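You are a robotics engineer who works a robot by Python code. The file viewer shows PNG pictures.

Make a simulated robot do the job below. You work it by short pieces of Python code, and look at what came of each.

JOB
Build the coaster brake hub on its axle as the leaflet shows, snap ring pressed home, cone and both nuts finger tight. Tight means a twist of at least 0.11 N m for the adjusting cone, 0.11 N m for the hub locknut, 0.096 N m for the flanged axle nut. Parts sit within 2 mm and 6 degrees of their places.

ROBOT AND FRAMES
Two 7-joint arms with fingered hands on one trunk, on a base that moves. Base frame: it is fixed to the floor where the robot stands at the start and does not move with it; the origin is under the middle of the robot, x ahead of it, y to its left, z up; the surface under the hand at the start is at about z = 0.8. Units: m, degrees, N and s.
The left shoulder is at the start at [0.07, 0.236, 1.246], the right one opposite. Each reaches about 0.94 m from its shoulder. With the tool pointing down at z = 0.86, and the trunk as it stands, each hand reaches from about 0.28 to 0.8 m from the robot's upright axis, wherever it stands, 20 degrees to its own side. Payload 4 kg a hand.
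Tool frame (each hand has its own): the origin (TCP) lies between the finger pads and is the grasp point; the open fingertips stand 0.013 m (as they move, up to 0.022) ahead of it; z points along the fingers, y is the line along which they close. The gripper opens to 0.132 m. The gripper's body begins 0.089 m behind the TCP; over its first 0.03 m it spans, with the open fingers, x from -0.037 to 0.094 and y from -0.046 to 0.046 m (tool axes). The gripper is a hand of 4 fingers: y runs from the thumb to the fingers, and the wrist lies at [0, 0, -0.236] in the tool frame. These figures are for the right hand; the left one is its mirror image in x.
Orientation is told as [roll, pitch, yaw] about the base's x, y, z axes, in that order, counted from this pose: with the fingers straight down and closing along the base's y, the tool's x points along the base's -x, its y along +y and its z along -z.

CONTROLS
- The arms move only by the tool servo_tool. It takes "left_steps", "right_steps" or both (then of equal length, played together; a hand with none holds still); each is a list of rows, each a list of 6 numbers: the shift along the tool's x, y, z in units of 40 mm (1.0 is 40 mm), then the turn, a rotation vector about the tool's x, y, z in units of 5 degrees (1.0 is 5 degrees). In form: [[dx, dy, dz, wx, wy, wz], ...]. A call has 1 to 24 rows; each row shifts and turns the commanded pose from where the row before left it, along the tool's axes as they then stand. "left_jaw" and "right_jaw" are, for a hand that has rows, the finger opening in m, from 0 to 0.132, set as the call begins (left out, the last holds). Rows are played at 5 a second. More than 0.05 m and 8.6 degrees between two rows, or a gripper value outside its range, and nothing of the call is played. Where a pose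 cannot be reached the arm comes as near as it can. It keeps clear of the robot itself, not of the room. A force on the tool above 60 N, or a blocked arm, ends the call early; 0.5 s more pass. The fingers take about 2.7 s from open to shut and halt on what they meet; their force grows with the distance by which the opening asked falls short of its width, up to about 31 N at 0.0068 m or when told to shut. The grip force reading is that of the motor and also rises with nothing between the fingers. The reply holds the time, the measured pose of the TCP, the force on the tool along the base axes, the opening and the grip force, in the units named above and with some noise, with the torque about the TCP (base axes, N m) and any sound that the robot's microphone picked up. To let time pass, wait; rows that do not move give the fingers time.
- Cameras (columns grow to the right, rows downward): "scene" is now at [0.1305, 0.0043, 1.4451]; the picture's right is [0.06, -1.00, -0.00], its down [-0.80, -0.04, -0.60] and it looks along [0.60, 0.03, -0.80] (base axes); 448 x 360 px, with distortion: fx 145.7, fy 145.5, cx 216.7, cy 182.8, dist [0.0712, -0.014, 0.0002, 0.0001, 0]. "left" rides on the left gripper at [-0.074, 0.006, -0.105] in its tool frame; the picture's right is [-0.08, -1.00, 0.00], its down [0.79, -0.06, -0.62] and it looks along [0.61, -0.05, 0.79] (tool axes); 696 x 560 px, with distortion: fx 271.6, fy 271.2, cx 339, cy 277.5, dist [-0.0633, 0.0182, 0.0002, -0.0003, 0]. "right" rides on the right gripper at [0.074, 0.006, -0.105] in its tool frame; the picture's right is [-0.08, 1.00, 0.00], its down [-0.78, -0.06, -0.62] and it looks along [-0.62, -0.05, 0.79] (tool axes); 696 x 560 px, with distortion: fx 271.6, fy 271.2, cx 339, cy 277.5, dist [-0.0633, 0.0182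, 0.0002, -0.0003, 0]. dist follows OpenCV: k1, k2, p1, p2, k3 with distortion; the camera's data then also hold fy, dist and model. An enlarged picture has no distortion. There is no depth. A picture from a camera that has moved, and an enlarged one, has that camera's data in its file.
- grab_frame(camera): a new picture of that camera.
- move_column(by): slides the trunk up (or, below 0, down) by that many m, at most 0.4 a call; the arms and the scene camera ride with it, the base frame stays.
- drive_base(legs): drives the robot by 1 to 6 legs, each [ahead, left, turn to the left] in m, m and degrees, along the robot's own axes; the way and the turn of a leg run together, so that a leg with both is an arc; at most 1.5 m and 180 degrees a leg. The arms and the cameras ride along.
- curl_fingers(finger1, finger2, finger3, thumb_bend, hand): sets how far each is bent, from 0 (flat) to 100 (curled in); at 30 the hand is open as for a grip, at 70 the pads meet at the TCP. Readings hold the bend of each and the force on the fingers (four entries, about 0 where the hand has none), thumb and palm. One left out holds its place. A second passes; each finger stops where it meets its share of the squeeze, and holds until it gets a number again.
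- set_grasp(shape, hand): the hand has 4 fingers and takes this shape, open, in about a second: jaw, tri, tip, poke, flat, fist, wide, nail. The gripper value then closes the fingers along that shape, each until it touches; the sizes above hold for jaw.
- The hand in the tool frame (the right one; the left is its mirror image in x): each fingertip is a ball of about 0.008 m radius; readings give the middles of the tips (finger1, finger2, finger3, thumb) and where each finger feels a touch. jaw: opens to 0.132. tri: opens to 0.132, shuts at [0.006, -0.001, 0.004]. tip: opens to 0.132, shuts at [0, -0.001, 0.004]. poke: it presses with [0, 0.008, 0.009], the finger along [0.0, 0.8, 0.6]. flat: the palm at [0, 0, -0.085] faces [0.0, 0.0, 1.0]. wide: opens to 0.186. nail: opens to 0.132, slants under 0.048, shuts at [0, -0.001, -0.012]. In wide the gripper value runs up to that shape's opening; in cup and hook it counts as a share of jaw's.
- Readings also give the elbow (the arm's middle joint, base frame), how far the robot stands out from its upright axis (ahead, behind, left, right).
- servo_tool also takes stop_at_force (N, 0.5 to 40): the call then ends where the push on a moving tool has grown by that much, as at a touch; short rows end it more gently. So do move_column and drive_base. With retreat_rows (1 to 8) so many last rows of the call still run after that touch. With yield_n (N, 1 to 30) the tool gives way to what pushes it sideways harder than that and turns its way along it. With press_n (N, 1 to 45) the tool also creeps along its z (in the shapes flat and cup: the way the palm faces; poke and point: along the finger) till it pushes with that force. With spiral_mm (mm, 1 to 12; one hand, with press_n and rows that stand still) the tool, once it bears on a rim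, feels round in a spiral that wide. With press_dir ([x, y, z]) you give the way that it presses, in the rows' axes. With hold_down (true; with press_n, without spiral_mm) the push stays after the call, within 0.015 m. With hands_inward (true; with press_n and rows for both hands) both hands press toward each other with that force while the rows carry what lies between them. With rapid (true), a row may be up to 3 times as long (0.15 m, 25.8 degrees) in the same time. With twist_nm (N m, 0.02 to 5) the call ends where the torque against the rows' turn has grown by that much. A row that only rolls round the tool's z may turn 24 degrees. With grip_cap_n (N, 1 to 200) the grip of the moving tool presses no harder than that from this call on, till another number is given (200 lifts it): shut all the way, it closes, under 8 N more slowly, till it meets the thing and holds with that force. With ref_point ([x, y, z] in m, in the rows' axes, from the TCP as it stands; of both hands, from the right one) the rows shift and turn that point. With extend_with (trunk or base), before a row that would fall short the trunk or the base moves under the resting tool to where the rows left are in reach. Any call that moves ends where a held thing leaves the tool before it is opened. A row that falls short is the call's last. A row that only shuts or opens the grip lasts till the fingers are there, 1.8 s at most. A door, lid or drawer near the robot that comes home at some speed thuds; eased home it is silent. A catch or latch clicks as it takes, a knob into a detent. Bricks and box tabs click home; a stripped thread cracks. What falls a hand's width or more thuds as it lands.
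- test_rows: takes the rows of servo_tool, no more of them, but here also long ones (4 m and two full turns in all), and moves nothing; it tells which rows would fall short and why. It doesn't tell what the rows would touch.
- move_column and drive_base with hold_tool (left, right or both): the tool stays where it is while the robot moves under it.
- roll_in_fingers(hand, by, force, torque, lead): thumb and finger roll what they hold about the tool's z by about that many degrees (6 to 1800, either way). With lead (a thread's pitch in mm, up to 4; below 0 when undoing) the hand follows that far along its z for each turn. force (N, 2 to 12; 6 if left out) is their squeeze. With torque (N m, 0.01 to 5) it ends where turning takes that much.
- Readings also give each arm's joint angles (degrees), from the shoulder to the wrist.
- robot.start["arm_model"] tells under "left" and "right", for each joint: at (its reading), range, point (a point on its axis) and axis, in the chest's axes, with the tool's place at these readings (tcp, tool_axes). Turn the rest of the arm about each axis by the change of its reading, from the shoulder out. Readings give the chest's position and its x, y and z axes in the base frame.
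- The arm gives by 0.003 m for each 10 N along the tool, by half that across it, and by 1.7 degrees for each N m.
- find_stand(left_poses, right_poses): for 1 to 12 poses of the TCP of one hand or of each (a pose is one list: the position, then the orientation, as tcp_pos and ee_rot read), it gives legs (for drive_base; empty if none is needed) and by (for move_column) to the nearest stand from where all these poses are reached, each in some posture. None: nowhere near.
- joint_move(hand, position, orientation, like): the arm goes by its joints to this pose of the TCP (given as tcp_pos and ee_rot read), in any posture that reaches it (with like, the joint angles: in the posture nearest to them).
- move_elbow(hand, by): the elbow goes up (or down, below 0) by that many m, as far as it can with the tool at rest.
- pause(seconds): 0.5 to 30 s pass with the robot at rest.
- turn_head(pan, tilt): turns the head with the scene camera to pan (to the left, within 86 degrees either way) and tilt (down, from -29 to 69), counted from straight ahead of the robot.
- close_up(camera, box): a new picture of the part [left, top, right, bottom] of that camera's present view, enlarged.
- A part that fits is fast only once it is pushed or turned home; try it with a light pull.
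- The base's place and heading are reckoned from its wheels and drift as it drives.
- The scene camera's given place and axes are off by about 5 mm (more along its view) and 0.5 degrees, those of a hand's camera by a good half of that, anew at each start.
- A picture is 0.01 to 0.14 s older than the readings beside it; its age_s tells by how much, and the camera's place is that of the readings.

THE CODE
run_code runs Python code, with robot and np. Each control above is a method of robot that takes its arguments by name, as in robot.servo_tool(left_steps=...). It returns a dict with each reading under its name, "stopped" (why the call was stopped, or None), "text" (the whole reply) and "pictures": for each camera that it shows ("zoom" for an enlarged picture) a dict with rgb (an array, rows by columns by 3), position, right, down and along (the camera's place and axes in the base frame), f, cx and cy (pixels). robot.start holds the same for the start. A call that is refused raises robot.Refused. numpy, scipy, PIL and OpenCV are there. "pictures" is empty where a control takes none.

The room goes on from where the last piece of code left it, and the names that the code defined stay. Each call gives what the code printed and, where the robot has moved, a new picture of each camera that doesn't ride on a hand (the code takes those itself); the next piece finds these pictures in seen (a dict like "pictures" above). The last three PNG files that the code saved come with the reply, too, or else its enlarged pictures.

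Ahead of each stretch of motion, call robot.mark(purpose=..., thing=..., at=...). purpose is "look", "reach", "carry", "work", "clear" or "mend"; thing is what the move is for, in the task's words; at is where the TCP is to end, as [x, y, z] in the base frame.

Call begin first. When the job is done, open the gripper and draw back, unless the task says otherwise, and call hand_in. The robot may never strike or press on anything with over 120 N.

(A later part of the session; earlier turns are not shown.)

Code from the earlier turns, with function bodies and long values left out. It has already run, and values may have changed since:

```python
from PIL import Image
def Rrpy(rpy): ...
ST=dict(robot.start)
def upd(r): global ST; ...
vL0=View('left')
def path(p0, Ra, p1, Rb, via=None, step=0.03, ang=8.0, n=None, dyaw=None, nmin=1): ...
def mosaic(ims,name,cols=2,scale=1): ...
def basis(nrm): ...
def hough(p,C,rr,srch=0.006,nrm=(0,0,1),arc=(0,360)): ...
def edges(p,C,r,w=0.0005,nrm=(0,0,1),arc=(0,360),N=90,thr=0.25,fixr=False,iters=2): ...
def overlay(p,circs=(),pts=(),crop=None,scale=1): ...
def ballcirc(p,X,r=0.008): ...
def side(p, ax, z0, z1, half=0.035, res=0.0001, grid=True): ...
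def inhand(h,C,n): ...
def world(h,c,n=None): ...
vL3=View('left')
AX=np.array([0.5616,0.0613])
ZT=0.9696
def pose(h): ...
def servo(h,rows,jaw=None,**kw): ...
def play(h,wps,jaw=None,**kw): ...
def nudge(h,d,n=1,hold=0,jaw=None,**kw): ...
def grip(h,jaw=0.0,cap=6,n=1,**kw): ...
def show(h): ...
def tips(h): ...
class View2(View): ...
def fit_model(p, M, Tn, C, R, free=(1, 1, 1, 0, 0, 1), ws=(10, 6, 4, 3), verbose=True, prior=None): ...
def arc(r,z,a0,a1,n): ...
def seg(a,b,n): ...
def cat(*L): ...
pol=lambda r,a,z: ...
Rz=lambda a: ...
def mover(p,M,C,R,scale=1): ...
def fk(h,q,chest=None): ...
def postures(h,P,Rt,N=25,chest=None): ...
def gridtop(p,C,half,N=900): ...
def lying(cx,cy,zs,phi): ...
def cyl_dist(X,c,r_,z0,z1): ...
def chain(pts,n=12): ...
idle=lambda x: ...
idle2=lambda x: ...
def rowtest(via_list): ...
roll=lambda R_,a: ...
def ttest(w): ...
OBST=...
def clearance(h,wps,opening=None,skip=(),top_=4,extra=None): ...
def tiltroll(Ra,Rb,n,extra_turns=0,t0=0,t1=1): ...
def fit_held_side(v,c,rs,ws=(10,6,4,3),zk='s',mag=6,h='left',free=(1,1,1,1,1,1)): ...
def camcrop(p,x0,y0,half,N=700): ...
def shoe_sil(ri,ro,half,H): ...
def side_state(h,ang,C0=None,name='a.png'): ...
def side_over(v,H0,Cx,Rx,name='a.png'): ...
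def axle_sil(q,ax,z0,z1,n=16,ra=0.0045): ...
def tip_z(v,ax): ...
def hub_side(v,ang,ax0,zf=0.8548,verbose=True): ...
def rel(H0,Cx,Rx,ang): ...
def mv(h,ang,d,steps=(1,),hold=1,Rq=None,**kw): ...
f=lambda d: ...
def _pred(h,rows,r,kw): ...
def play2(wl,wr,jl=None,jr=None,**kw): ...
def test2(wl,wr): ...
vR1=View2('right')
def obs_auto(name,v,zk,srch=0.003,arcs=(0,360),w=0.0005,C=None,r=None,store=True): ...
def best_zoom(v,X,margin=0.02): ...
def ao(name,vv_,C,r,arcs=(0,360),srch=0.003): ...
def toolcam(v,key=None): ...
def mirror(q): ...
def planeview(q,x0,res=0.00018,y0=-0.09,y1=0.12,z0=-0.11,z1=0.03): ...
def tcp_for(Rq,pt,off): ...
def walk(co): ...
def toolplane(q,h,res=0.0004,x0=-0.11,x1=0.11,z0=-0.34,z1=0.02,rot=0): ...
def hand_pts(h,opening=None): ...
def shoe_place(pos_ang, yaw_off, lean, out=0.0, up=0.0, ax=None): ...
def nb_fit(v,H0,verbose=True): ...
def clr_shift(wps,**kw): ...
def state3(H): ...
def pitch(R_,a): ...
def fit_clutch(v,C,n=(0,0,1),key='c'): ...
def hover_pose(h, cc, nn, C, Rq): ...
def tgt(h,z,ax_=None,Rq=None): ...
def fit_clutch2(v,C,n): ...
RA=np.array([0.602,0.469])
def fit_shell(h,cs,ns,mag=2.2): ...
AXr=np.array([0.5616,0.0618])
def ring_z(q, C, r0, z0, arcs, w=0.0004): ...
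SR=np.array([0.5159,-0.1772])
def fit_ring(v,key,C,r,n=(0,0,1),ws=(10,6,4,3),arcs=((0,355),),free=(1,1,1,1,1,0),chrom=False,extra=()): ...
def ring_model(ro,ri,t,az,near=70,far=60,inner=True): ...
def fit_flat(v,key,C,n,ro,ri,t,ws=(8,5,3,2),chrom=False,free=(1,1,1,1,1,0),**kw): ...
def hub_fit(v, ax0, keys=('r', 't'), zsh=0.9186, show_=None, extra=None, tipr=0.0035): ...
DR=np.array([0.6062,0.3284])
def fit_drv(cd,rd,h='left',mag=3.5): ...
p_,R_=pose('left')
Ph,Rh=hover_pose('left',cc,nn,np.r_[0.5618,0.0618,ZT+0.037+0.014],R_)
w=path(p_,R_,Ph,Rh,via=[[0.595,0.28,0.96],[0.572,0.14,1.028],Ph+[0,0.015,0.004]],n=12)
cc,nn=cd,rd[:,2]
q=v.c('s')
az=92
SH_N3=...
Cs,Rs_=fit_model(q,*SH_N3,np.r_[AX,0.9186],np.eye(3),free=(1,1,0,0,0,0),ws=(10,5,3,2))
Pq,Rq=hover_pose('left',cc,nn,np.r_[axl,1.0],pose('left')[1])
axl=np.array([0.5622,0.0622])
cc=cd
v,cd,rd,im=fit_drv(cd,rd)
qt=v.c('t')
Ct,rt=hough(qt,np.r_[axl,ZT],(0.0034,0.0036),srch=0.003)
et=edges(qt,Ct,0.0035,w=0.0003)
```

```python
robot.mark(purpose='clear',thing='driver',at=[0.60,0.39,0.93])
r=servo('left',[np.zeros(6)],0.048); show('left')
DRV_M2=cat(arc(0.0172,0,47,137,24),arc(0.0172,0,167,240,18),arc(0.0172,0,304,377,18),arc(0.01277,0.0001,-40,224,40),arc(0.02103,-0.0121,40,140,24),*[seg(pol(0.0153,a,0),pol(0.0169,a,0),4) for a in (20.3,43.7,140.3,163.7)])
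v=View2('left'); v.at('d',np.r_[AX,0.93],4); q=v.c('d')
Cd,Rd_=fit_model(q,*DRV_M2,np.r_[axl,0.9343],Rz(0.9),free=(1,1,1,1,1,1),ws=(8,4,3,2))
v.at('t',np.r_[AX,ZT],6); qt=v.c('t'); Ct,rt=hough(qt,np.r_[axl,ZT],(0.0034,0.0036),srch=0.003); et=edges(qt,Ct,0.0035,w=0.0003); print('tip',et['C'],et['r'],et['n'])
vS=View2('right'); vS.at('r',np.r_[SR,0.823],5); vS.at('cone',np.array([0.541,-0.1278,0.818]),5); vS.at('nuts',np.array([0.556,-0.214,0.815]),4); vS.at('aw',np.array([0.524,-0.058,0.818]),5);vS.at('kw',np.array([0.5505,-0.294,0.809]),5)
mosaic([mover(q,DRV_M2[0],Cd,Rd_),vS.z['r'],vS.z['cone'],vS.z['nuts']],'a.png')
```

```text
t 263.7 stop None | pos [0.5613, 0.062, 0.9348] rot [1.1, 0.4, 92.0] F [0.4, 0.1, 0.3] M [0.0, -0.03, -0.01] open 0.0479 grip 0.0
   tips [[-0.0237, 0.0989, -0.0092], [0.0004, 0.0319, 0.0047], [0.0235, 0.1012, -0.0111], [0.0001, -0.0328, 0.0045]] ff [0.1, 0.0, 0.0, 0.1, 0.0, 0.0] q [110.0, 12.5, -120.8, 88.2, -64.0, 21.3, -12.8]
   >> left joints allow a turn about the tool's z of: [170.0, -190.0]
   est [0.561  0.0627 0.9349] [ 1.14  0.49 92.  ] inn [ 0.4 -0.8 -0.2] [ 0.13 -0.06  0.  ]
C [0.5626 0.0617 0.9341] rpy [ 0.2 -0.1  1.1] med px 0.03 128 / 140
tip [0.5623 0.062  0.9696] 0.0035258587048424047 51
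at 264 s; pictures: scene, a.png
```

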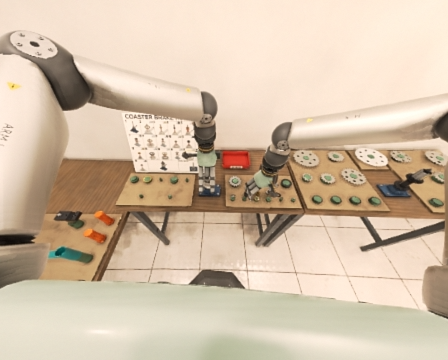

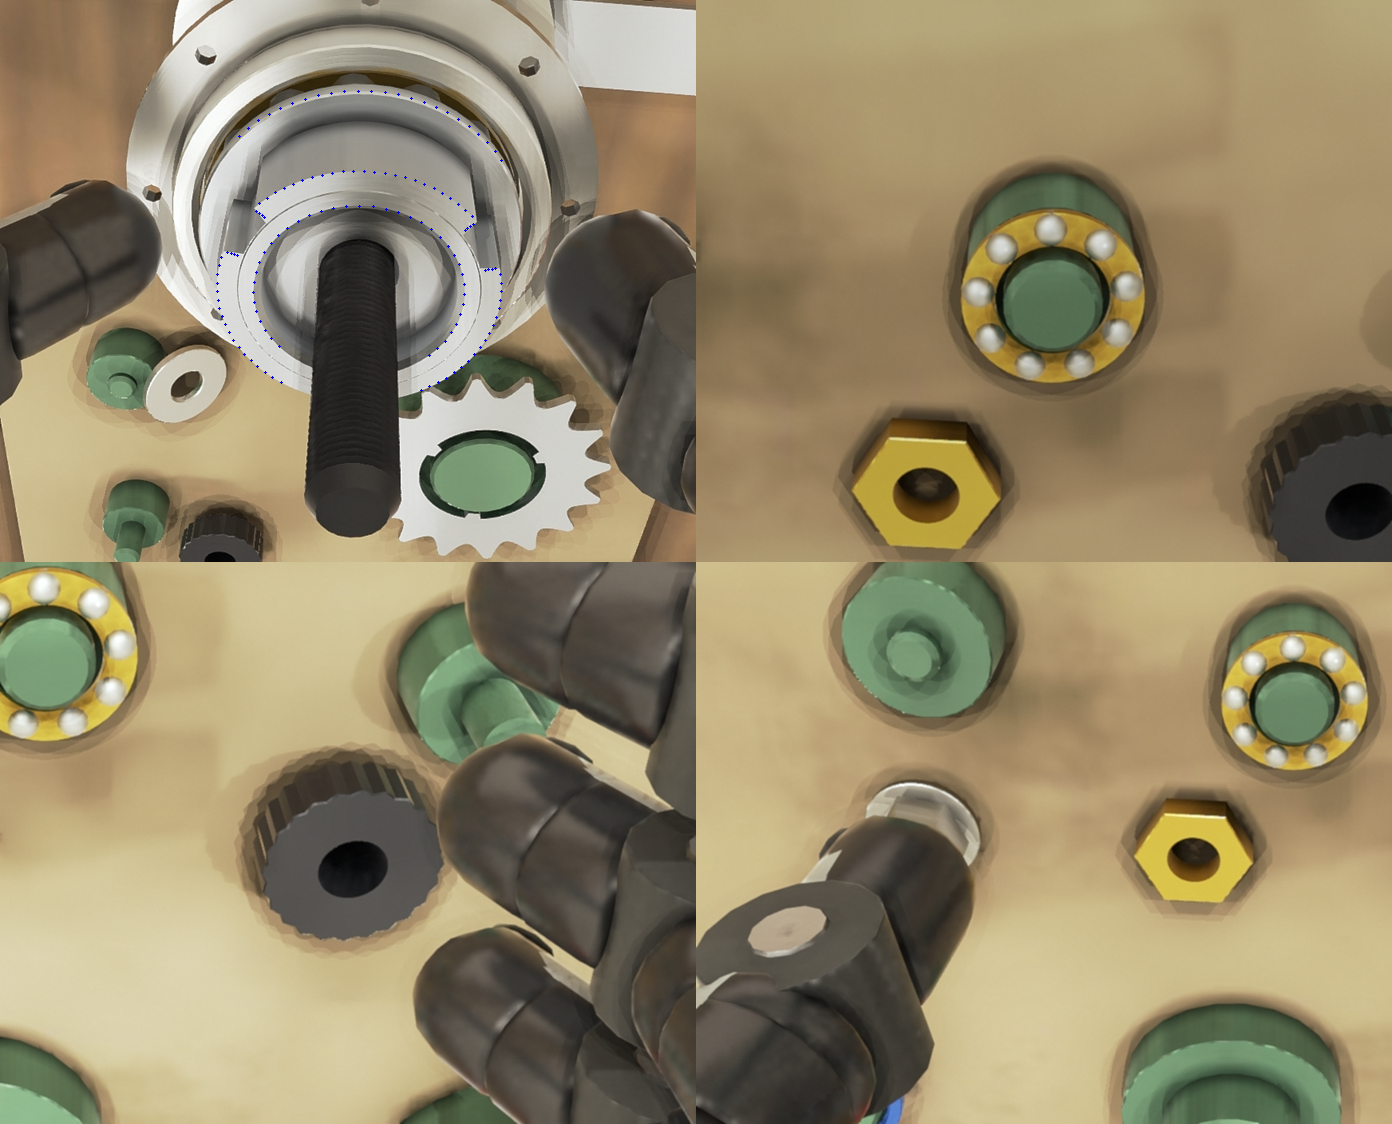

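```python
OBST['hubdrv']=('c',AX,0.0172,0.9,0.9343); OBST['driver']=('c',DR,0.0066,0.8,0.842); OBST['retA']=('c',RA,0.0195,0.8,0.8285)
q=vS.c('r'); Ch,rh=hough(q,np.r_[SR,0.8227],(0.0112,0.0122),srch=0.003); e=edges(q,Ch,rh,w=0.0003); print(e['C'],e['r'],e['n'])
Ci,ri=hough(q,np.r_[SR,0.8227],(0.0066,0.0074),srch=0.003,arc=(100,290)); ei=edges(q,Ci,ri,w=0.0003,arc=(100,290)); print(ei['C'],ei['r'])
for vv_ in (vR1,vL3,vL0):
    qq=vv_.c('sret'); Ch2,rh2=hough(qq,np.r_[SR,0.8227],(0.0112,0.0122),srch=0.003); e2=edges(qq,Ch2,rh2,w=0.0003); print(vv_.id,e2['C'],e2['r'])
SP=np.array([0.604,0.399])
p_,R_=pose('left')
wl=[(p_+[0,0.001,0.010],R_)]+path(p_+[0,0.001,0.010],R_,np.r_[SP+[-0.001,0],0.88],Rrpy([2,0,92]),via=[[0.556,0.10,0.97],[0.585,0.27,0.96],[0.601,0.39,0.91]],n=14); clearance('left',wl,top_=3)
Rq=Rrpy([2,0,15]); Pg=tcp_for(Rq,e['C']+[0,0,-0.0007+0.0005],[0,-0.0012,0.0045])
robot.mark(purpose='reach',thing='small ball retainer',at=[float(x) for x in Pg])
upd(robot.set_grasp(shape='tip',hand='right'))
wr=[pose('right')]*9+path(*pose('right'),Pg+[0,0,0.004],Rq,via=[Pg+[0,0,0.025]],n=6); clearance('right',wr,0.036,top_=5)
r=play2(wl,wr,jl=0.056,jr=0.036); show('left'); show('right')
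v=View2('right'); v.at('r',e['C'],4); q=v.c('r')
Ch,rh=hough(q,e['C'],(e['r']-0.0002,e['r']+0.0002),srch=0.003)
Cr,nr,im=fit_ring(v,'r',Ch,e['r'],ws=(3,2)); print(inhand('right',Cr,nr))
q2=dict(q); q2['rgb']=im; T_=tips('right'); mosaic([overlay(q2,[ballcirc(q,T_[1]),ballcirc(q,T_[3],0.009)],scale=1.5)],'a.png',cols=1)
```

```text
[ 0.5172 -0.1754  0.8227] 0.011621492241740292 84
[ 0.5171 -0.1755  0.8227] 0.007230690690417886
78 [ 0.516  -0.177   0.8227] 0.01156992373993288
16 [ 0.516  -0.1771  0.8227] 0.011545897449456872
0 [ 0.5158 -0.1766  0.8227] 0.011525873430635573
clear: [('hubdrv', np.float64(6.5), 0, 'ttip'), ('hubrim', np.float64(12.1), 0, 'ttip'), ('hubshell', np.float64(17.3), 0, 'ttip')]
clear: [('stB', np.float64(0.1), 14, 'finger'), ('sret', np.float64(2.7), 14, 'ttip'), ('stC', np.float64(7.2), 14, 'thumb'), ('matR', np.float64(8.6), 14, 'ttip'), ('stA', np.float64(10.3), 14, 'idletip')]
t 268.7 stop None | pos [0.6038, 0.3984, 0.8783] rot [1.7, 0.2, 91.9] F [-0.7, -0.8, -0.3] M [-0.01, -0.03, 0.01] open 0.0554 grip 0.0
   tips [[-0.0233, 0.101, -0.0101], [-0.0004, 0.0358, 0.0053], [0.0232, 0.1025, -0.0126], [0.0002, -0.0368, 0.0035]] ff [0.1, 0.0, 0.0, 0.1, 0.0, 0.1] q [103.8, 42.1, -127.7, 72.0, -67.1, 19.2, -58.0]
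   >> left joints allow a turn about the tool's z of: [120.0, -240.0]
   >> right joints allow a turn about the tool's z of: [120.0, -230.0]
   est [0.6037 0.3985 0.8785] [ 1.77  0.15 91.92] inn [ 0.8 -0.6 -1.7] [-0.19 -0.31 -0.1 ]
t 268.7 stop None | pos [0.5152, -0.174, 0.8293] rot [2.0, 0.0, 15.0] F [0.0, 0.1, -0.3] M [-0.02, -0.01, 0.04] open 0.0366 grip 0.1
   tips [[0.0226, 0.1008, -0.0098], [0.0001, 0.0245, 0.0047], [-0.0228, 0.1021, -0.0109], [0.0001, -0.0286, 0.0037]] ff [0.0, 0.0, 0.0, 0.0, 0.1, 0.1] q [102.5, 29.9, -127.4, 101.0, -55.8, 5.9, 54.1]
   >> left joints allow a turn about the tool's z of: [120.0, -240.0]
   >> right joints allow a turn about the tool's z of: [120.0, -230.0]
   est [ 0.5163 -0.1743  0.8304] [ 2.  0. 15.] inn [-1.7  0.4 -1.7] [-0. -0. -0.]
C [ 0.517  -0.1761  0.8231] rpy [-0.3  0.4 -0. ] med px 0.07 71 / 71
(array([-0.    , -0.0024,  0.0071]), array([-0.0084,  0.0382, -0.9992]))
at 269 s; pictures: scene, a.png
```

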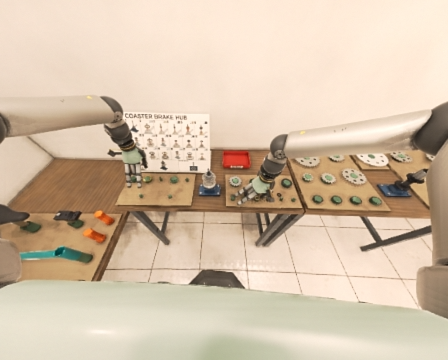

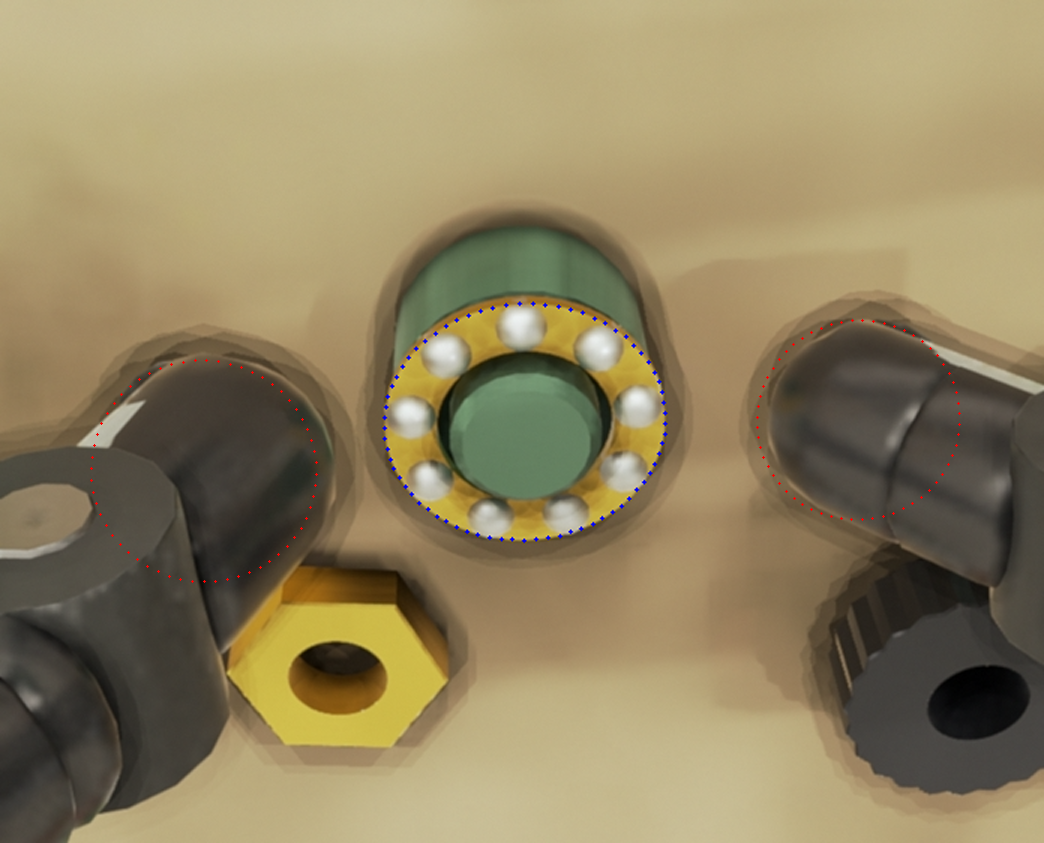

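```python
r=servo('right',[[0.0002/0.04,-0.0012/0.04,0.0025/0.04,0,0,0],np.zeros(6)])
v=View2('right'); v.at('r',Cr,4.5); q=v.c('r'); Ch,rh=hough(q,Cr,(0.0114,0.0117),srch=0.002); Cr,nr,im=fit_ring(v,'r',Ch,0.01158,ws=(3,2)); cc,nn=inhand('right',Cr,nr); print(cc*1000,nn)
if abs(cc[0])<0.0009 and 0.003<cc[2]<0.0056:
    r=grip('right',0.017,3.5,n=2)
    v=View2('right'); v.at('r',Cr,4.5); Cr2,nr2,im=fit_flat(v,'r',Cr,np.array([0,0,1.]),0.01158,0.0072,0.0014,chrom=True); cc,nn=inhand('right',Cr2,nr2); print(cc*1000,nn)
Image.fromarray(im).save('a.png')
```

```text
C [ 0.5165 -0.176   0.8234] rpy [-0.2  0.4 -0. ] med px 0.08 71 / 71
[ 0.0208 -1.4992  4.0754] [-0.0079  0.0371 -0.9993]
t 271.0 stop None | pos [0.5158, -0.1751, 0.8265] rot [2.0, 0.0, 15.0] F [0.8, -0.8, 0.5] M [-0.05, -0.01, 0.01] open 0.0216 grip 3.1
   tips [[0.0227, 0.0904, -0.003], [-0.0004, 0.0172, 0.0043], [-0.0234, 0.0907, -0.0029], [0.0, -0.0192, 0.0031]] ff [0.0, 2.2, 0.0, 0.1, 2.7, 0.0] q [102.2, 29.9, -127.5, 100.8, -55.6, 5.7, 53.9]
   >> right_touch: [-, [-0.0001, 0.0102, 0.0035], -, [-0.0002, -0.0129, 0.0046]]
   >> right joints allow a turn about the tool's z of: [130.0, -230.0]
   est [ 0.5162 -0.1746  0.8275] [ 2.    0.02 15.02] inn [-0.4 -0.5 -1. ] [ 0.   -0.02 -0.02]
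C [ 0.5166 -0.1752  0.8231] rpy [ 1.7 -1.3 -0. ] med px 0.38 106 / 116
[-0.2785 -0.8418  4.3357] [ 0.0291  0.0128 -0.9995]
at 271 s; pictures: scene, a.png
```

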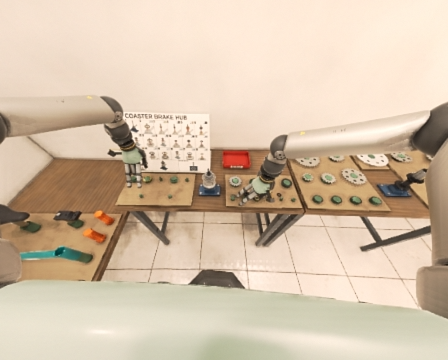

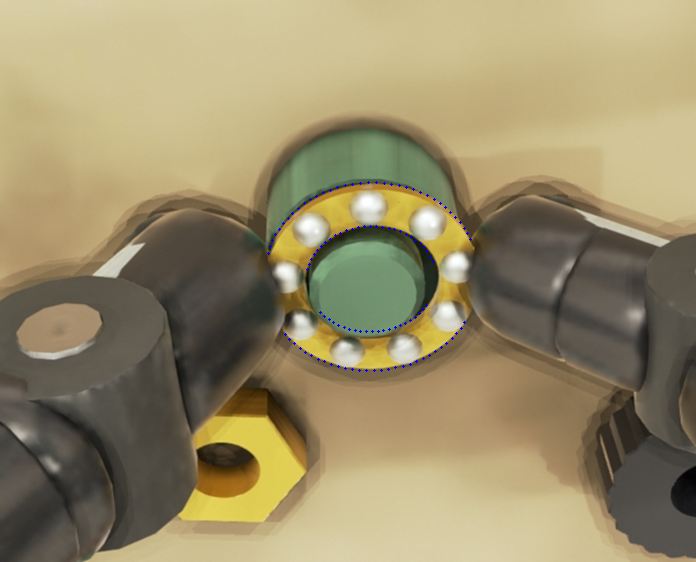

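```python
robot.mark(purpose='carry',thing='small ball retainer',at=[0.5616,0.0625,0.947])
p_,R_=pose('right')
r=play('right',[(p_+[0,0,z],R_) for z in (0.003,0.009,0.02,0.04)]); show('right')
def fit_held(h,cc,nn,ro,ri,t,mag=4.5,**kw):
    v=View2(h); v.at('r',world(h,cc),mag); C,n,im=fit_flat(v,'r',*world(h,cc,nn),ro,ri,t,**kw); cc,nn=inhand(h,C,n); print('in hand',cc*1000,nn); return v,cc,nn,im
v,cc,nn,im0=fit_held('right',cc,nn,0.01158,0.0072,0.0014,chrom=True)
if ST['right_grasp_force']>2 and abs(cc[2]-0.0045)<0.003:
    p_,R_=pose('right'); Ph,Rh=hover_pose('right',cc,nn,np.r_[AXr,ZT+0.011],R_)
    w=path(p_,R_,Ph,Rh,via=[[0.522,-0.14,0.95],[0.548,0.0,1.002],Ph+[0,-0.008,0.008]],n=13); clearance('right',w[:-1],top_=3)
    r=play('right',w+[w[-1]]); show('right')
    v,cc,nn,im=fit_held('right',cc,nn,0.01158,0.0072,0.0014,chrom=True)
    v.at('d',np.r_[AX,0.94],4.2); q=v.c('d')
    mosaic([im0,im,v.z['d']],'a.png')
else: Image.fromarray(im0).save('a.png')
```

```text
t 272.3 stop None | pos [0.5162, -0.1752, 0.8685] rot [2.0, -0.1, 15.0] F [-0.3, 0.3, 0.0] M [0.03, 0.0, 0.0] open 0.0213 grip 3.6
   tips [[0.0231, 0.0888, -0.002], [-0.0004, 0.0172, 0.0043], [-0.0228, 0.0886, -0.0015], [0.0, -0.0192, 0.0031]] ff [0.1, 2.5, 0.0, 0.0, 2.5, 0.0] q [106.4, 31.6, -125.4, 103.6, -59.3, 8.4, 54.8]
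   >> right_touch: [-, [0.0002, 0.0107, 0.0036], -, [-0.0003, -0.0118, 0.0036]]
   >> right joints allow a turn about the tool's z of: [120.0, -230.0]
   est [ 0.5162 -0.1748  0.8677] [ 2.   -0.02 15.01] inn [ 0.  -0.6  1. ] [ 0.03 -0.12 -0.02]
C [ 0.5172 -0.1748  0.8623] rpy [ 0.6 -1.4  0. ] med px 0.63 116 / 116
in hand [-0.7819 -0.5903  5.2202] [ 0.0256  0.0312 -0.9992]
clear: [('axle', np.float64(12.3), 11, 'ftip'), ('stB', np.float64(41.6), 0, 'ftip'), ('sret', np.float64(41.9), 0, 'ttip')]
t 275.4 stop None | pos [0.5608, 0.0615, 0.987] rot [1.8, 1.0, 15.3] F [0.1, -0.3, 0.5] M [-0.01, 0.0, 0.03] open 0.0213 grip 3.5
   tips [[0.0231, 0.0888, -0.002], [-0.0004, 0.0172, 0.0043], [-0.0228, 0.0886, -0.0015], [0.0, -0.0192, 0.0031]] ff [0.1, 2.5, 0.0, 0.0, 2.6, 0.0] q [111.4, -4.1, -114.4, 72.7, -69.9, 29.5, 62.2]
   >> right_touch: [-, [-0.0007, 0.0107, 0.0043], -, [-0.0002, -0.0121, 0.003]]
   >> right joints allow a turn about the tool's z of: [110.0, -260.0]
   est [0.5608 0.0617 0.9866] [ 1.8   1.14 15.21] inn [-0.1 -0.5  1.1] [ 0.13 -0.45  0.3 ]
C [0.5611 0.0617 0.9827] rpy [-0.1  0.8  0. ] med px 0.73 108 / 116
in hand [-0.653  -0.5659  4.6903] [ 0.0048  0.0302 -0.9995]
at 275 s; pictures: scene, a.png
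```

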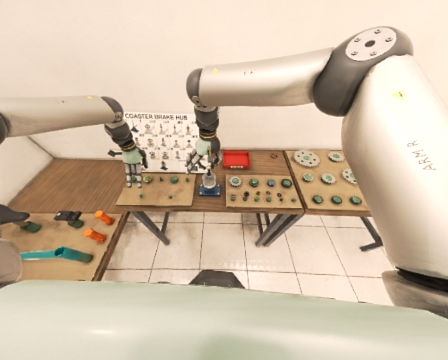

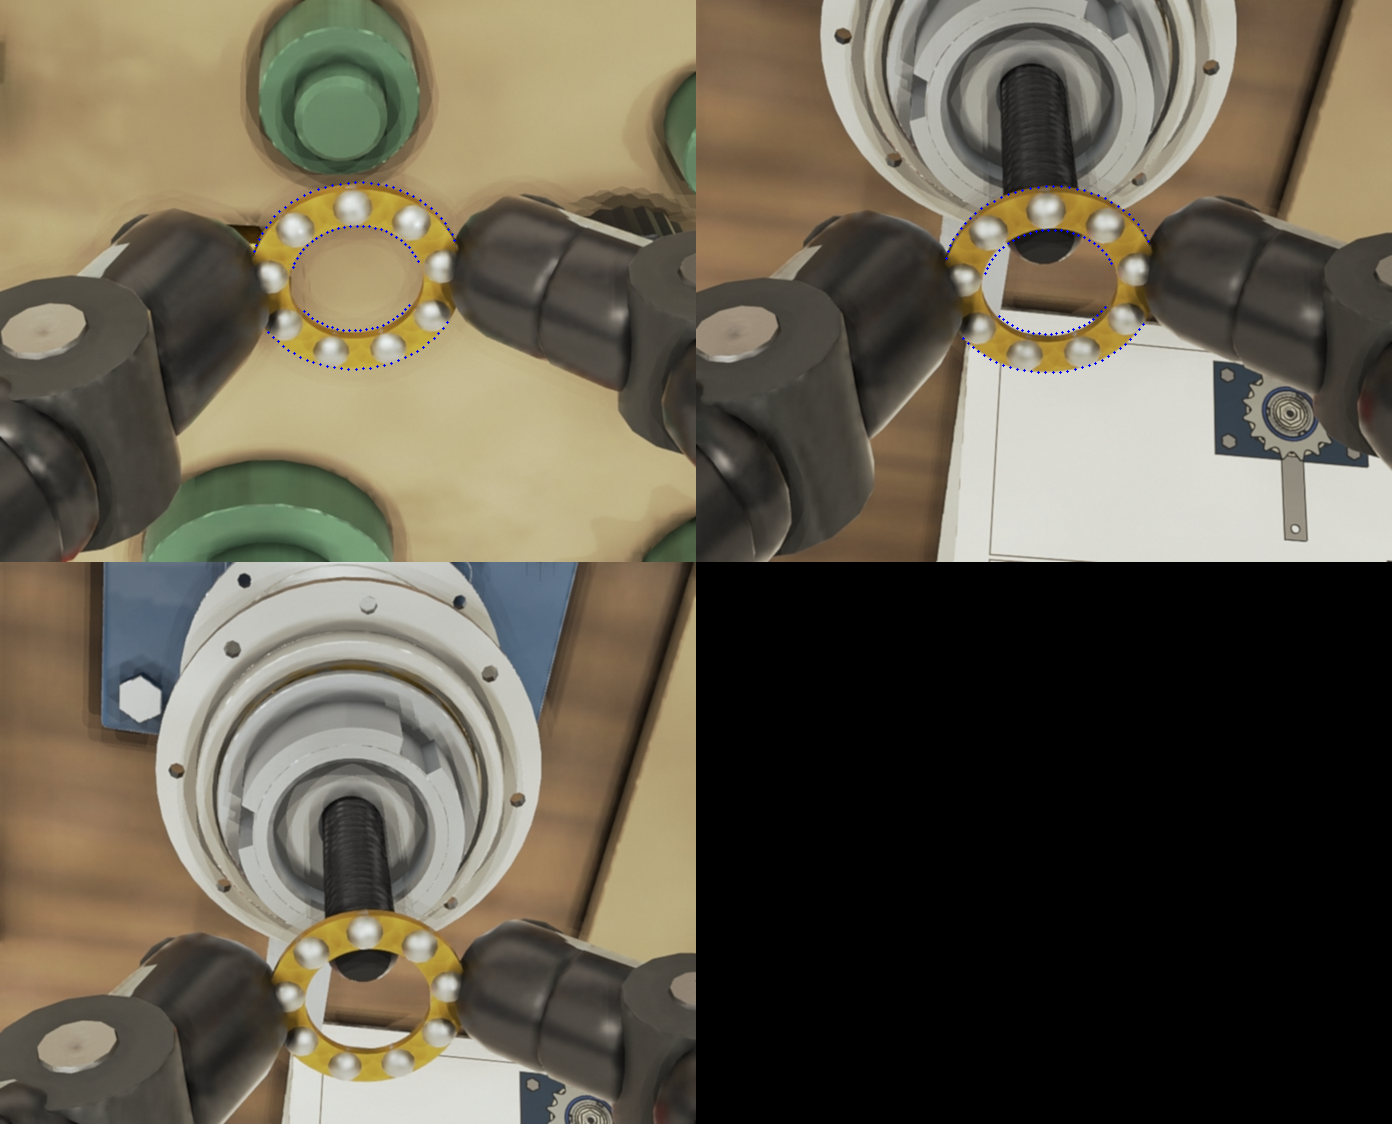

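```python
def drv_loc(v,key,ax0,zd=0.9341,free=(1,1,0,0,0,0),span=130,ws=(10,5,3,2)):
    q=v.c(key); az=np.degrees(np.arctan2(*(q['position'][:2]-ax0)[::-1]))
    M=cat(arc(0.01277,0.0001,az-span,az+span,50),arc(0.025,-0.0155,az-100,az+100,40),arc(0.032,-0.0214,az+40,az+110,16),arc(0.032,-0.0214,az-110,az-40,16))
    C,_=fit_model(q,*M,np.r_[ax0,zd],np.eye(3),free=free,ws=ws); return C,mover(q,M[0],C,np.eye(3))
Cd,im0=drv_loc(v,'d',AXr); axl=Cd[:2].copy(); cc=np.array([-0.0004,-0.0006,0.0044])
r=play('right',[tgt('right',z) for z in (0.977,0.970,0.962,0.953,0.947,0.947)]); show('right')
v,c2,n2,im=fit_held('right',cc,nn,0.01158,0.0072,0.0014,chrom=True)
v.at('d',np.r_[AX,0.935],3.4); Cd,im1=drv_loc(v,'d',axl,span=70)
v.at('t',np.r_[AX,ZT],6); qt=v.c('t'); Ct,rt=hough(qt,np.r_[axl,ZT],(0.0034,0.0036),srch=0.003); et=edges(qt,Ct,0.0035,w=0.0003); print('tip',et['C'],et['r'],et['n'])
print('ring',world('right',cc))
mosaic([im,im1],'a.png')
```

```text
C [0.5628 0.0618 0.9341] rpy [0. 0. 0.] med px 0.54 122 / 122
t 276.9 stop None | pos [0.5618, 0.0621, 0.9497] rot [1.9, 1.5, 15.4] F [0.2, -0.2, -0.1] M [0.02, -0.01, 0.01] open 0.0213 grip 3.8
   tips [[0.0231, 0.0888, -0.002], [-0.0004, 0.0172, 0.0043], [-0.0228, 0.0886, -0.0015], [0.0, -0.0192, 0.0031]] ff [0.1, 2.5, 0.0, 0.1, 2.6, 0.0] q [107.5, -4.8, -115.9, 71.2, -68.1, 27.3, 61.8]
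   >> right_touch: [-, [-0.0006, 0.0111, 0.0044], -, [-0.0006, -0.0112, 0.0026]]
   >> right joints allow a turn about the tool's z of: [120.0, -260.0]
   est [0.5622 0.0621 0.9509] [ 1.86  1.24 15.31] inn [-0.6 -0.  -1.7] [-0.05  0.42  0.14]
C [0.5623 0.062  0.947 ] rpy [0.1 2.  0. ] med px 0.51 85 / 116
in hand [ 0.0576 -0.5191  3.7526] [-0.0099  0.0223 -0.9997]
C [0.5632 0.0621 0.9341] rpy [0. 0. 0.] med px 0.53 117 / 122
tip [0.563  0.0621 0.9696] 0.0035436634823940447 68
ring [0.5627 0.0621 0.9464]
at 277 s; pictures: scene, a.png
```

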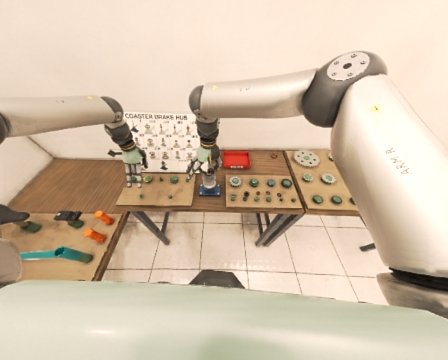

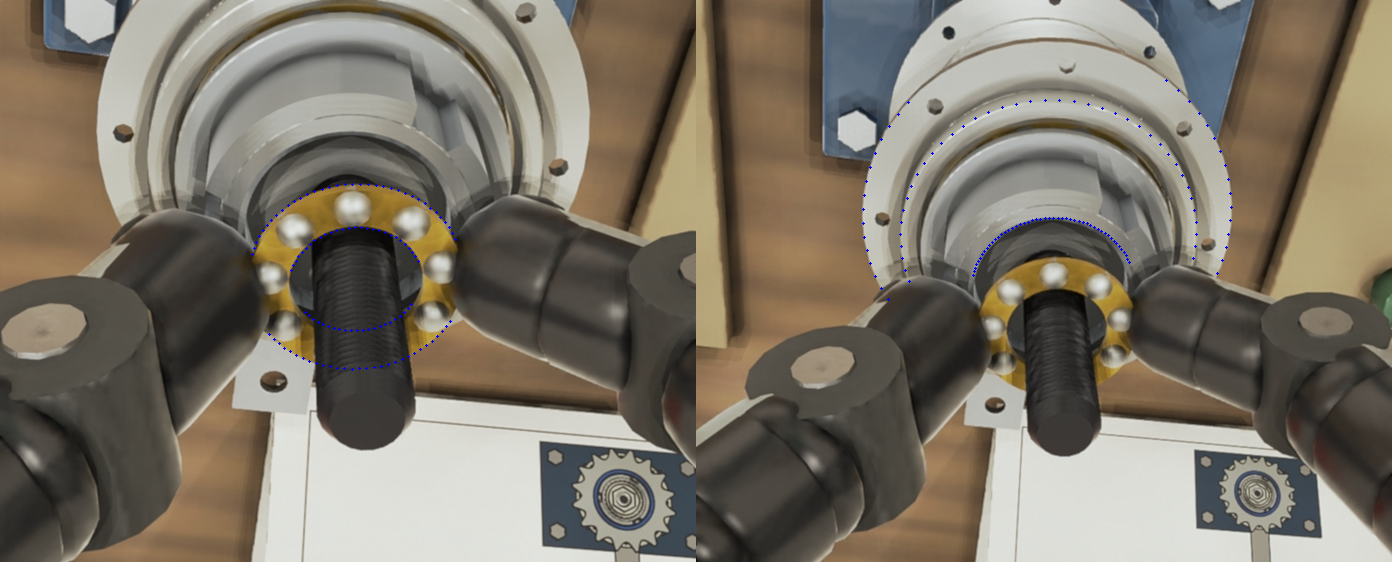

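```python
r=nudge('right',[0.0004,0,-0.003],2,hold=1,stop_at_force=2.5); show('right')
r=servo('right',[np.zeros(6)]*3,0.036); show('right')
v=View2('right'); v.at('r',np.r_[AX,0.932],5); mosaic([v.z['r']],'a.png',cols=1,scale=1.6)
```

```text
t 278.2 stop None | pos [0.5611, 0.063, 0.947] rot [1.9, 1.5, 15.4] F [-0.2, 1.0, 0.6] M [-0.02, 0.04, -0.04] open 0.0213 grip 3.6
   tips [[0.0231, 0.0888, -0.002], [-0.0004, 0.0172, 0.0043], [-0.0228, 0.0886, -0.0015], [0.0, -0.0192, 0.0031]] ff [0.0, 2.6, 0.1, 0.0, 2.5, 0.1] q [107.3, -4.7, -116.0, 71.2, -67.9, 27.0, 61.8]
   >> right_touch: [-, [-0.0001, 0.0105, 0.0045], -, [-0.0002, -0.0122, 0.0022]]
   >> right joints allow a turn about the tool's z of: [120.0, -260.0]
   est [0.5624 0.0626 0.9476] [ 1.89  1.39 15.33] inn [-1.6  0.6 -0.8] [-0.03  0.15  0.1 ]
t 280.0 stop None | pos [0.5612, 0.0628, 0.9471] rot [1.9, 1.5, 15.4] F [0.0, -0.3, 0.8] M [0.02, 0.01, -0.01] open 0.0356 grip 0.2
   tips [[0.0225, 0.1019, -0.012], [-0.0003, 0.0259, 0.0053], [-0.0224, 0.1015, -0.0098], [0.0, -0.027, 0.004]] ff [0.1, 0.0, 0.1, 0.1, 0.0, 0.0] q [107.3, -4.7, -116.0, 71.2, -68.0, 27.0, 61.8]
   >> right joints allow a turn about the tool's z of: [120.0, -260.0]
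   est [0.5624 0.0626 0.9476] [ 1.89  1.39 15.33] inn [-1.2  0.2 -0.5] [-0.02  0.11  0.07]
at 280 s; pictures: scene, a.png
```

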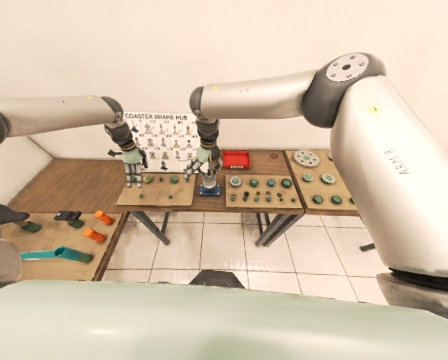

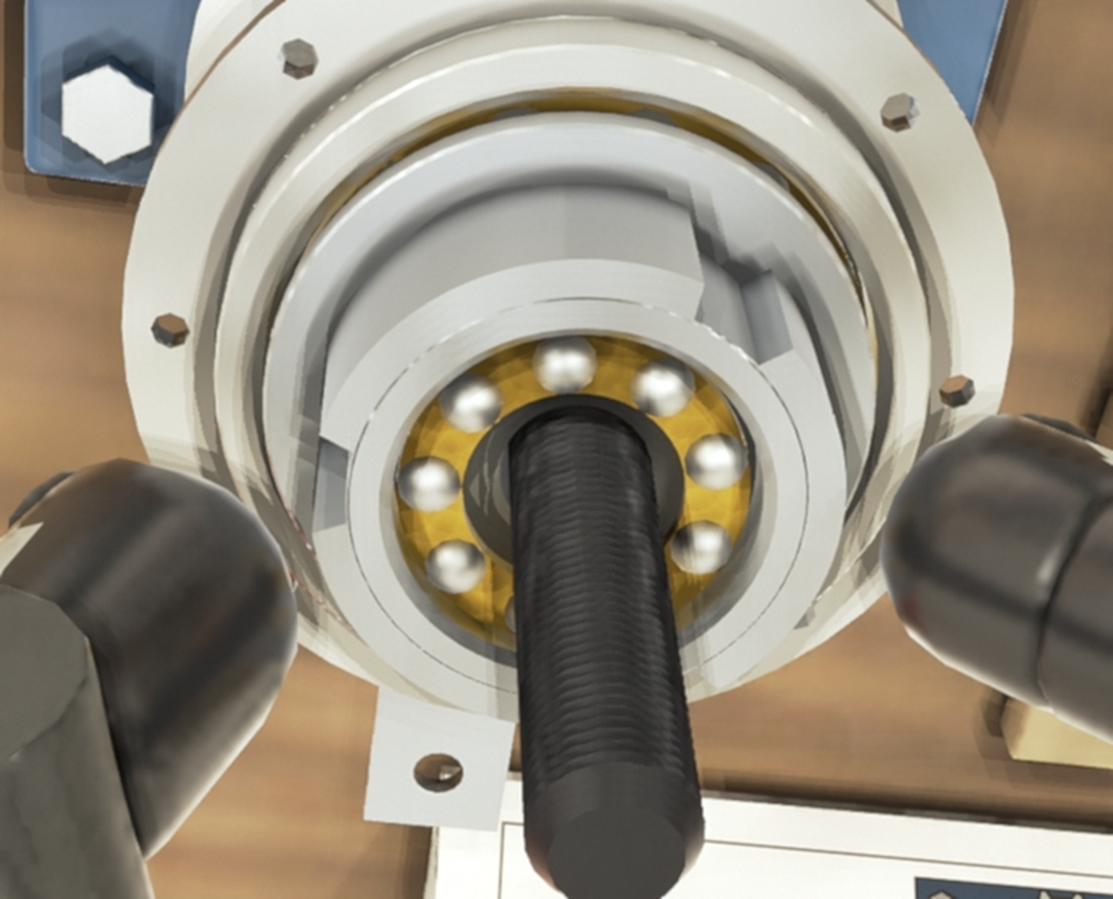

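```python
CO=np.array([0.5412,-0.1273]); OBST['stB']=('c',np.array([0.513,-0.116]),0.0085,0.8,0.8205); OBST['stBpin']=('c',np.array([0.513,-0.116]),0.0042,0.8,0.834); OBST['sret']=('c',SR,0.0105,0.8,0.8245)
Rq=Rrpy([0.5,0,-3]); Pg=tcp_for(Rq,np.r_[CO,0.8195],[0,-0.0011,0.004])
robot.mark(purpose='reach',thing='adjusting cone',at=[float(x) for x in Pg])
p_,R_=pose('right')
w=[(p_+[0,0,0.012],R_)]+path(p_+[0,0,0.012],R_,Pg+[0,0,0.014],Rq,via=[[0.548,0.055,0.998],[0.535,-0.04,0.99],[0.540,-0.12,0.90],Pg+[0,0,0.035]],n=14); clearance('right',w,top_=4); clearance('right',[(Pg,Rq)],top_=6)
r=play('right',w+[w[-1]]); show('right')
v=View2('right'); v.at('c',np.r_[CO,0.818],5); q=v.c('c')
Ch,rh=hough(q,np.r_[CO,0.822],(0.0047,0.0051),srch=0.003); e=edges(q,Ch,rh,w=0.0003); print(e['C'],e['r'],e['n'])
Co,ro_=hough(q,np.r_[CO,0.822],(0.012,0.013),srch=0.003); e2=edges(q,Co,ro_,w=0.0005); print(e2['C'],e2['r'],e2['n'])
mosaic([overlay(q,[(e['C'],e['r']),(e2['C'],e2['r'])]),side(q,e['C'][:2],0.785,0.841,half=0.025)],'a.png')
```

```text
clear: [('cone', np.float64(7.3), 14, 'ttip'), ('axle', np.float64(10.7), 7, 'idletip'), ('hubdrv', np.float64(12.9), 0, 'ttip'), ('sret', np.float64(14.3), 14, 'thumb')]
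clear: [('matR', np.float64(1.8), 0, 'ttip'), ('cone', np.float64(2.9), 0, 'ttip'), ('sret', np.float64(6.4), 0, 'thumb'), ('awash', np.float64(9.2), 0, 'finger'), ('table', np.float64(9.8), 0, 'ttip'), ('sprocket', np.float64(13.6), 0, 'idle')]
t 283.4 stop None | pos [0.5396, -0.1277, 0.8376] rot [0.4, -0.3, -3.1] F [0.2, -0.2, -0.2] M [-0.01, 0.05, 0.0] open 0.0357 grip 0.0
   tips [[0.0225, 0.1019, -0.012], [-0.0003, 0.0259, 0.0053], [-0.0228, 0.1011, -0.0108], [0.0, -0.027, 0.004]] ff [0.0, 0.0, 0.1, 0.1, 0.1, 0.0] q [98.8, 22.9, -120.9, 93.8, -61.6, 6.0, 73.4]
   >> right joints allow a turn about the tool's z of: [100.0, -250.0]
   est [ 0.5401 -0.1273  0.8376] [ 0.43 -0.22 -3.07] inn [-1.7 -1.5  0.1] [-0.12 -0.29 -0.1 ]
[ 0.5414 -0.1265  0.822 ] 0.004925335434223443 90
[ 0.5412 -0.1265  0.822 ] 0.012728000961235447 89
at 283 s; pictures: scene, a.png
```

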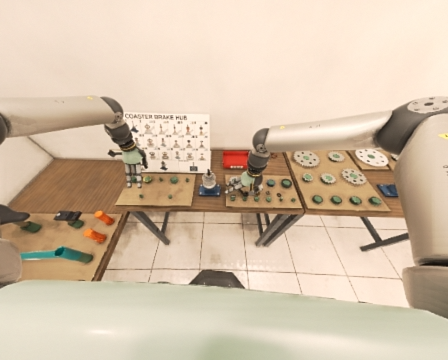

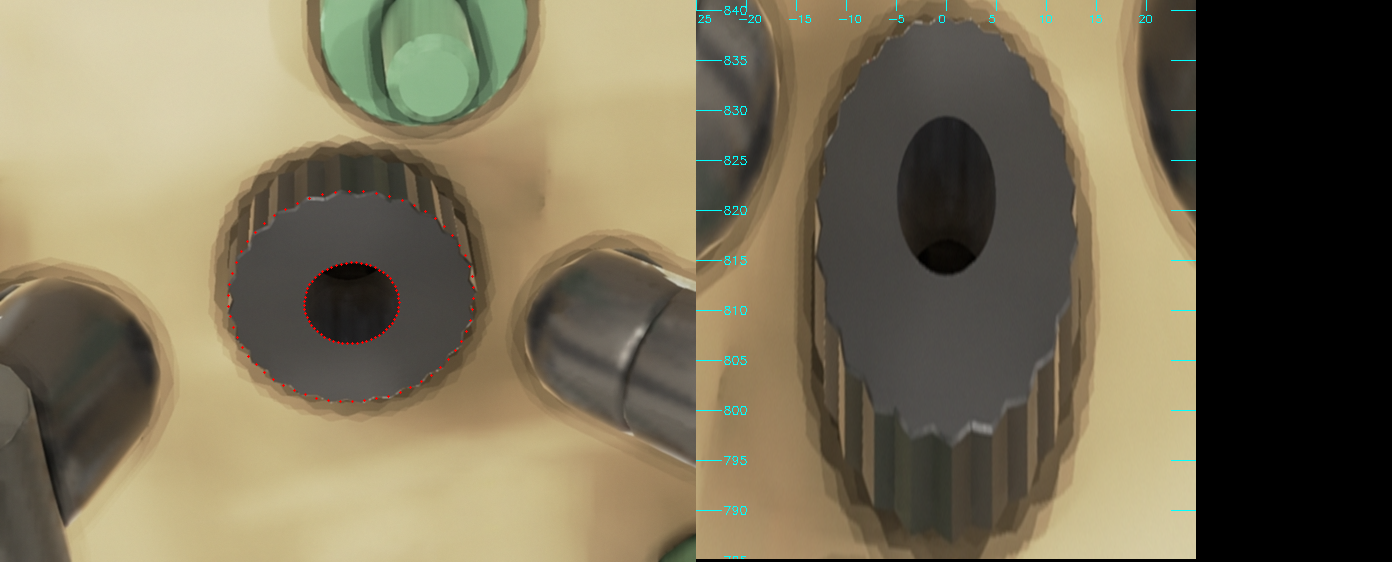

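```python
Cc=np.array([0.5416,-0.1265,0.8215]); Rq=Rrpy([0,0,-3]); Pg=tcp_for(Rq,np.r_[Cc[:2],0.8188],[0,-0.0008,0.004])
r=play('right',[(Pg+[0,0,0.006],Rq),(Pg+[0,0,0.002],Rq),(Pg,Rq),(Pg,Rq)],stop_at_force=3); show('right')
CONE_M=cat(arc(0.00492,0,0,355,60),arc(0.01272,0,0,357,90))
v=View2('right'); v.at('c',Cc,5); q=v.c('c')
Ch,rh=hough(q,Cc,(0.0047,0.0051),srch=0.003)
Cq,Rq_=fit_model(q,*CONE_M,Ch,np.eye(3),free=(1,1,1,0,0,0),ws=(5,4,3)); print(inhand('right',Cq,Rq_[:,2]))
q2=dict(q); q2['rgb']=mover(q,CONE_M[0],Cq,Rq_); T_=tips('right'); mosaic([overlay(q2,[ballcirc(q,T_[1]),ballcirc(q,T_[3],0.009)],scale=1.5)],'a.png',cols=1)
```

```text
t 285.0 stop stopped in row 4 (right hand): the force on the tool changed by as much as was asked; the commanded pose now lies on the row's line, as far along as the tool got | pos [0.5412, -0.1263, 0.8244] rot [0.2, 0.2, -3.1] F [-1.1, 0.6, 0.1] M [-0.03, -0.01, 0.02] open 0.0359 grip 0.1
   tips [[0.0225, 0.1019, -0.012], [-0.0003, 0.0259, 0.0053], [-0.0228, 0.1011, -0.0108], [0.0, -0.027, 0.004]] ff [0.0, 0.0, 0.0, 0.1, 0.0, 0.0] q [98.3, 21.5, -122.4, 92.2, -60.2, 6.7, 73.3]
   >> right joints allow a turn about the tool's z of: [110.0, -250.0]
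   >> stopped in row 4 (right hand): the force on the tool changed by as much as was asked; the commanded pose now lies on the row's line, as far along as the tool got
   est [ 0.5415 -0.126   0.8244] [ 0.17  0.17 -3.08] inn [-0.4 -0.6  1.6] [ 0.21  0.19 -0.1 ]
C [ 0.5412 -0.1268  0.8225] rpy [0. 0. 0.] med px 0.49 148 / 150
(array([-0.    , -0.001 ,  0.0018]), array([ 0.0035,  0.0028, -1.    ]))
at 285 s; pictures: scene, a.png
```

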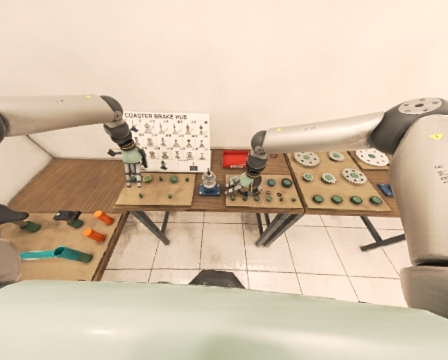

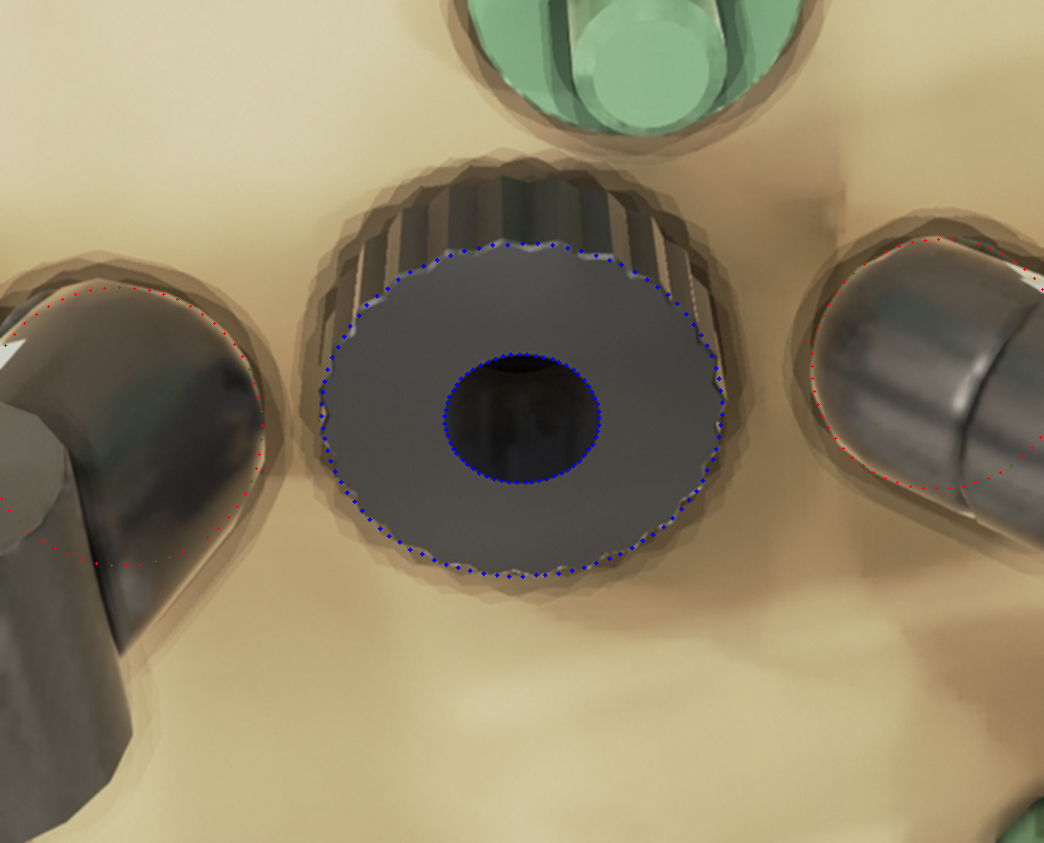

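```python
r=servo('right',[[0,0,0.0005/0.04,0,0,0],np.zeros(6),np.zeros(6),np.zeros(6)],0.018,grip_cap_n=6); show('right')
robot.mark(purpose='carry',thing='adjusting cone',at=[0.5616,0.0625,0.982])
p_,R_=pose('right')
r=play('right',[(p_+[0,0,z],R_) for z in (0.003,0.010,0.022,0.04)]); show('right')
def fit_cone(cc,nn,h='right',M=None,mag=5):
    M=CONE_M if M is None else M
    v=View2(h); C,n=world(h,cc,nn); v.at('c',C-[0,0,0.003],mag); q=v.c('c'); a,b,n=basis(n)
    Cq,Rq_=fit_model(q,*M,C,np.stack([a,np.cross(n,a),n],1),free=(1,1,1,1,1,0),ws=(12,7,4,3)); cc,nn=inhand(h,Cq,Rq_[:,2]); print('in hand',cc*1000,nn)
    return v,cc,nn,mover(q,M[0],Cq,Rq_)
v,cc,nn,im=fit_cone(np.array([0,-0.001,0.0015]),np.array([0,0,-1.])); mosaic([im],'a.png',cols=1,scale=1.5)
```

```text
t 287.2 stop None | pos [0.5412, -0.1258, 0.8241] rot [0.1, 0.2, -3.1] F [0.0, -0.5, 1.0] M [-0.02, -0.01, -0.03] open 0.0226 grip 6.4
   tips [[0.0233, 0.0847, 0.0012], [0.0004, 0.0176, 0.0049], [-0.0225, 0.0835, 0.0017], [-0.0001, -0.0195, 0.0023]] ff [0.1, 4.9, 0.0, 0.0, 5.9, 0.0] q [98.3, 21.4, -122.4, 92.1, -60.2, 6.7, 73.3]
   >> right_touch: [-, [-0.0001, 0.0122, 0.0055], -, [-0.0009, -0.0142, 0.0044]]
   >> right joints allow a turn about the tool's z of: [110.0, -250.0]
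   est [ 0.5412 -0.1258  0.8239] [ 0.14  0.2  -3.1 ] inn [-0.1 -0.   0.3] [-0.06  0.   -0.01]
t 288.5 stop None | pos [0.5417, -0.1262, 0.8615] rot [0.2, 0.2, -3.1] F [0.7, 0.1, -0.1] M [0.02, 0.0, -0.01] open 0.0224 grip 5.4
   tips [[0.0233, 0.0847, 0.0012], [0.0004, 0.0176, 0.0049], [-0.0236, 0.081, 0.0028], [-0.0001, -0.0195, 0.0023]] ff [0.0, 4.9, 0.1, 0.1, 5.0, 0.0] q [101.9, 22.8, -120.1, 94.7, -63.5, 9.0, 74.2]
   >> right_touch: [-, [0.0006, 0.0115, 0.005], -, [0.0012, -0.013, 0.0025]]
   >> right joints allow a turn about the tool's z of: [100.0, -260.0]
   est [ 0.5414 -0.1259  0.8632] [ 0.16  0.2  -3.1 ] inn [ 0.5 -0.4 -2.4] [ 0.06 -0.   -0.  ]
C [ 0.5417 -0.1259  0.8612] rpy [-1.6 -0.1 -0. ] med px 0.55 136 / 150
in hand [ 0.0618 -0.1469  1.5652] [ 0.0079  0.03   -0.9995]
at 288 s; pictures: scene, a.png
```

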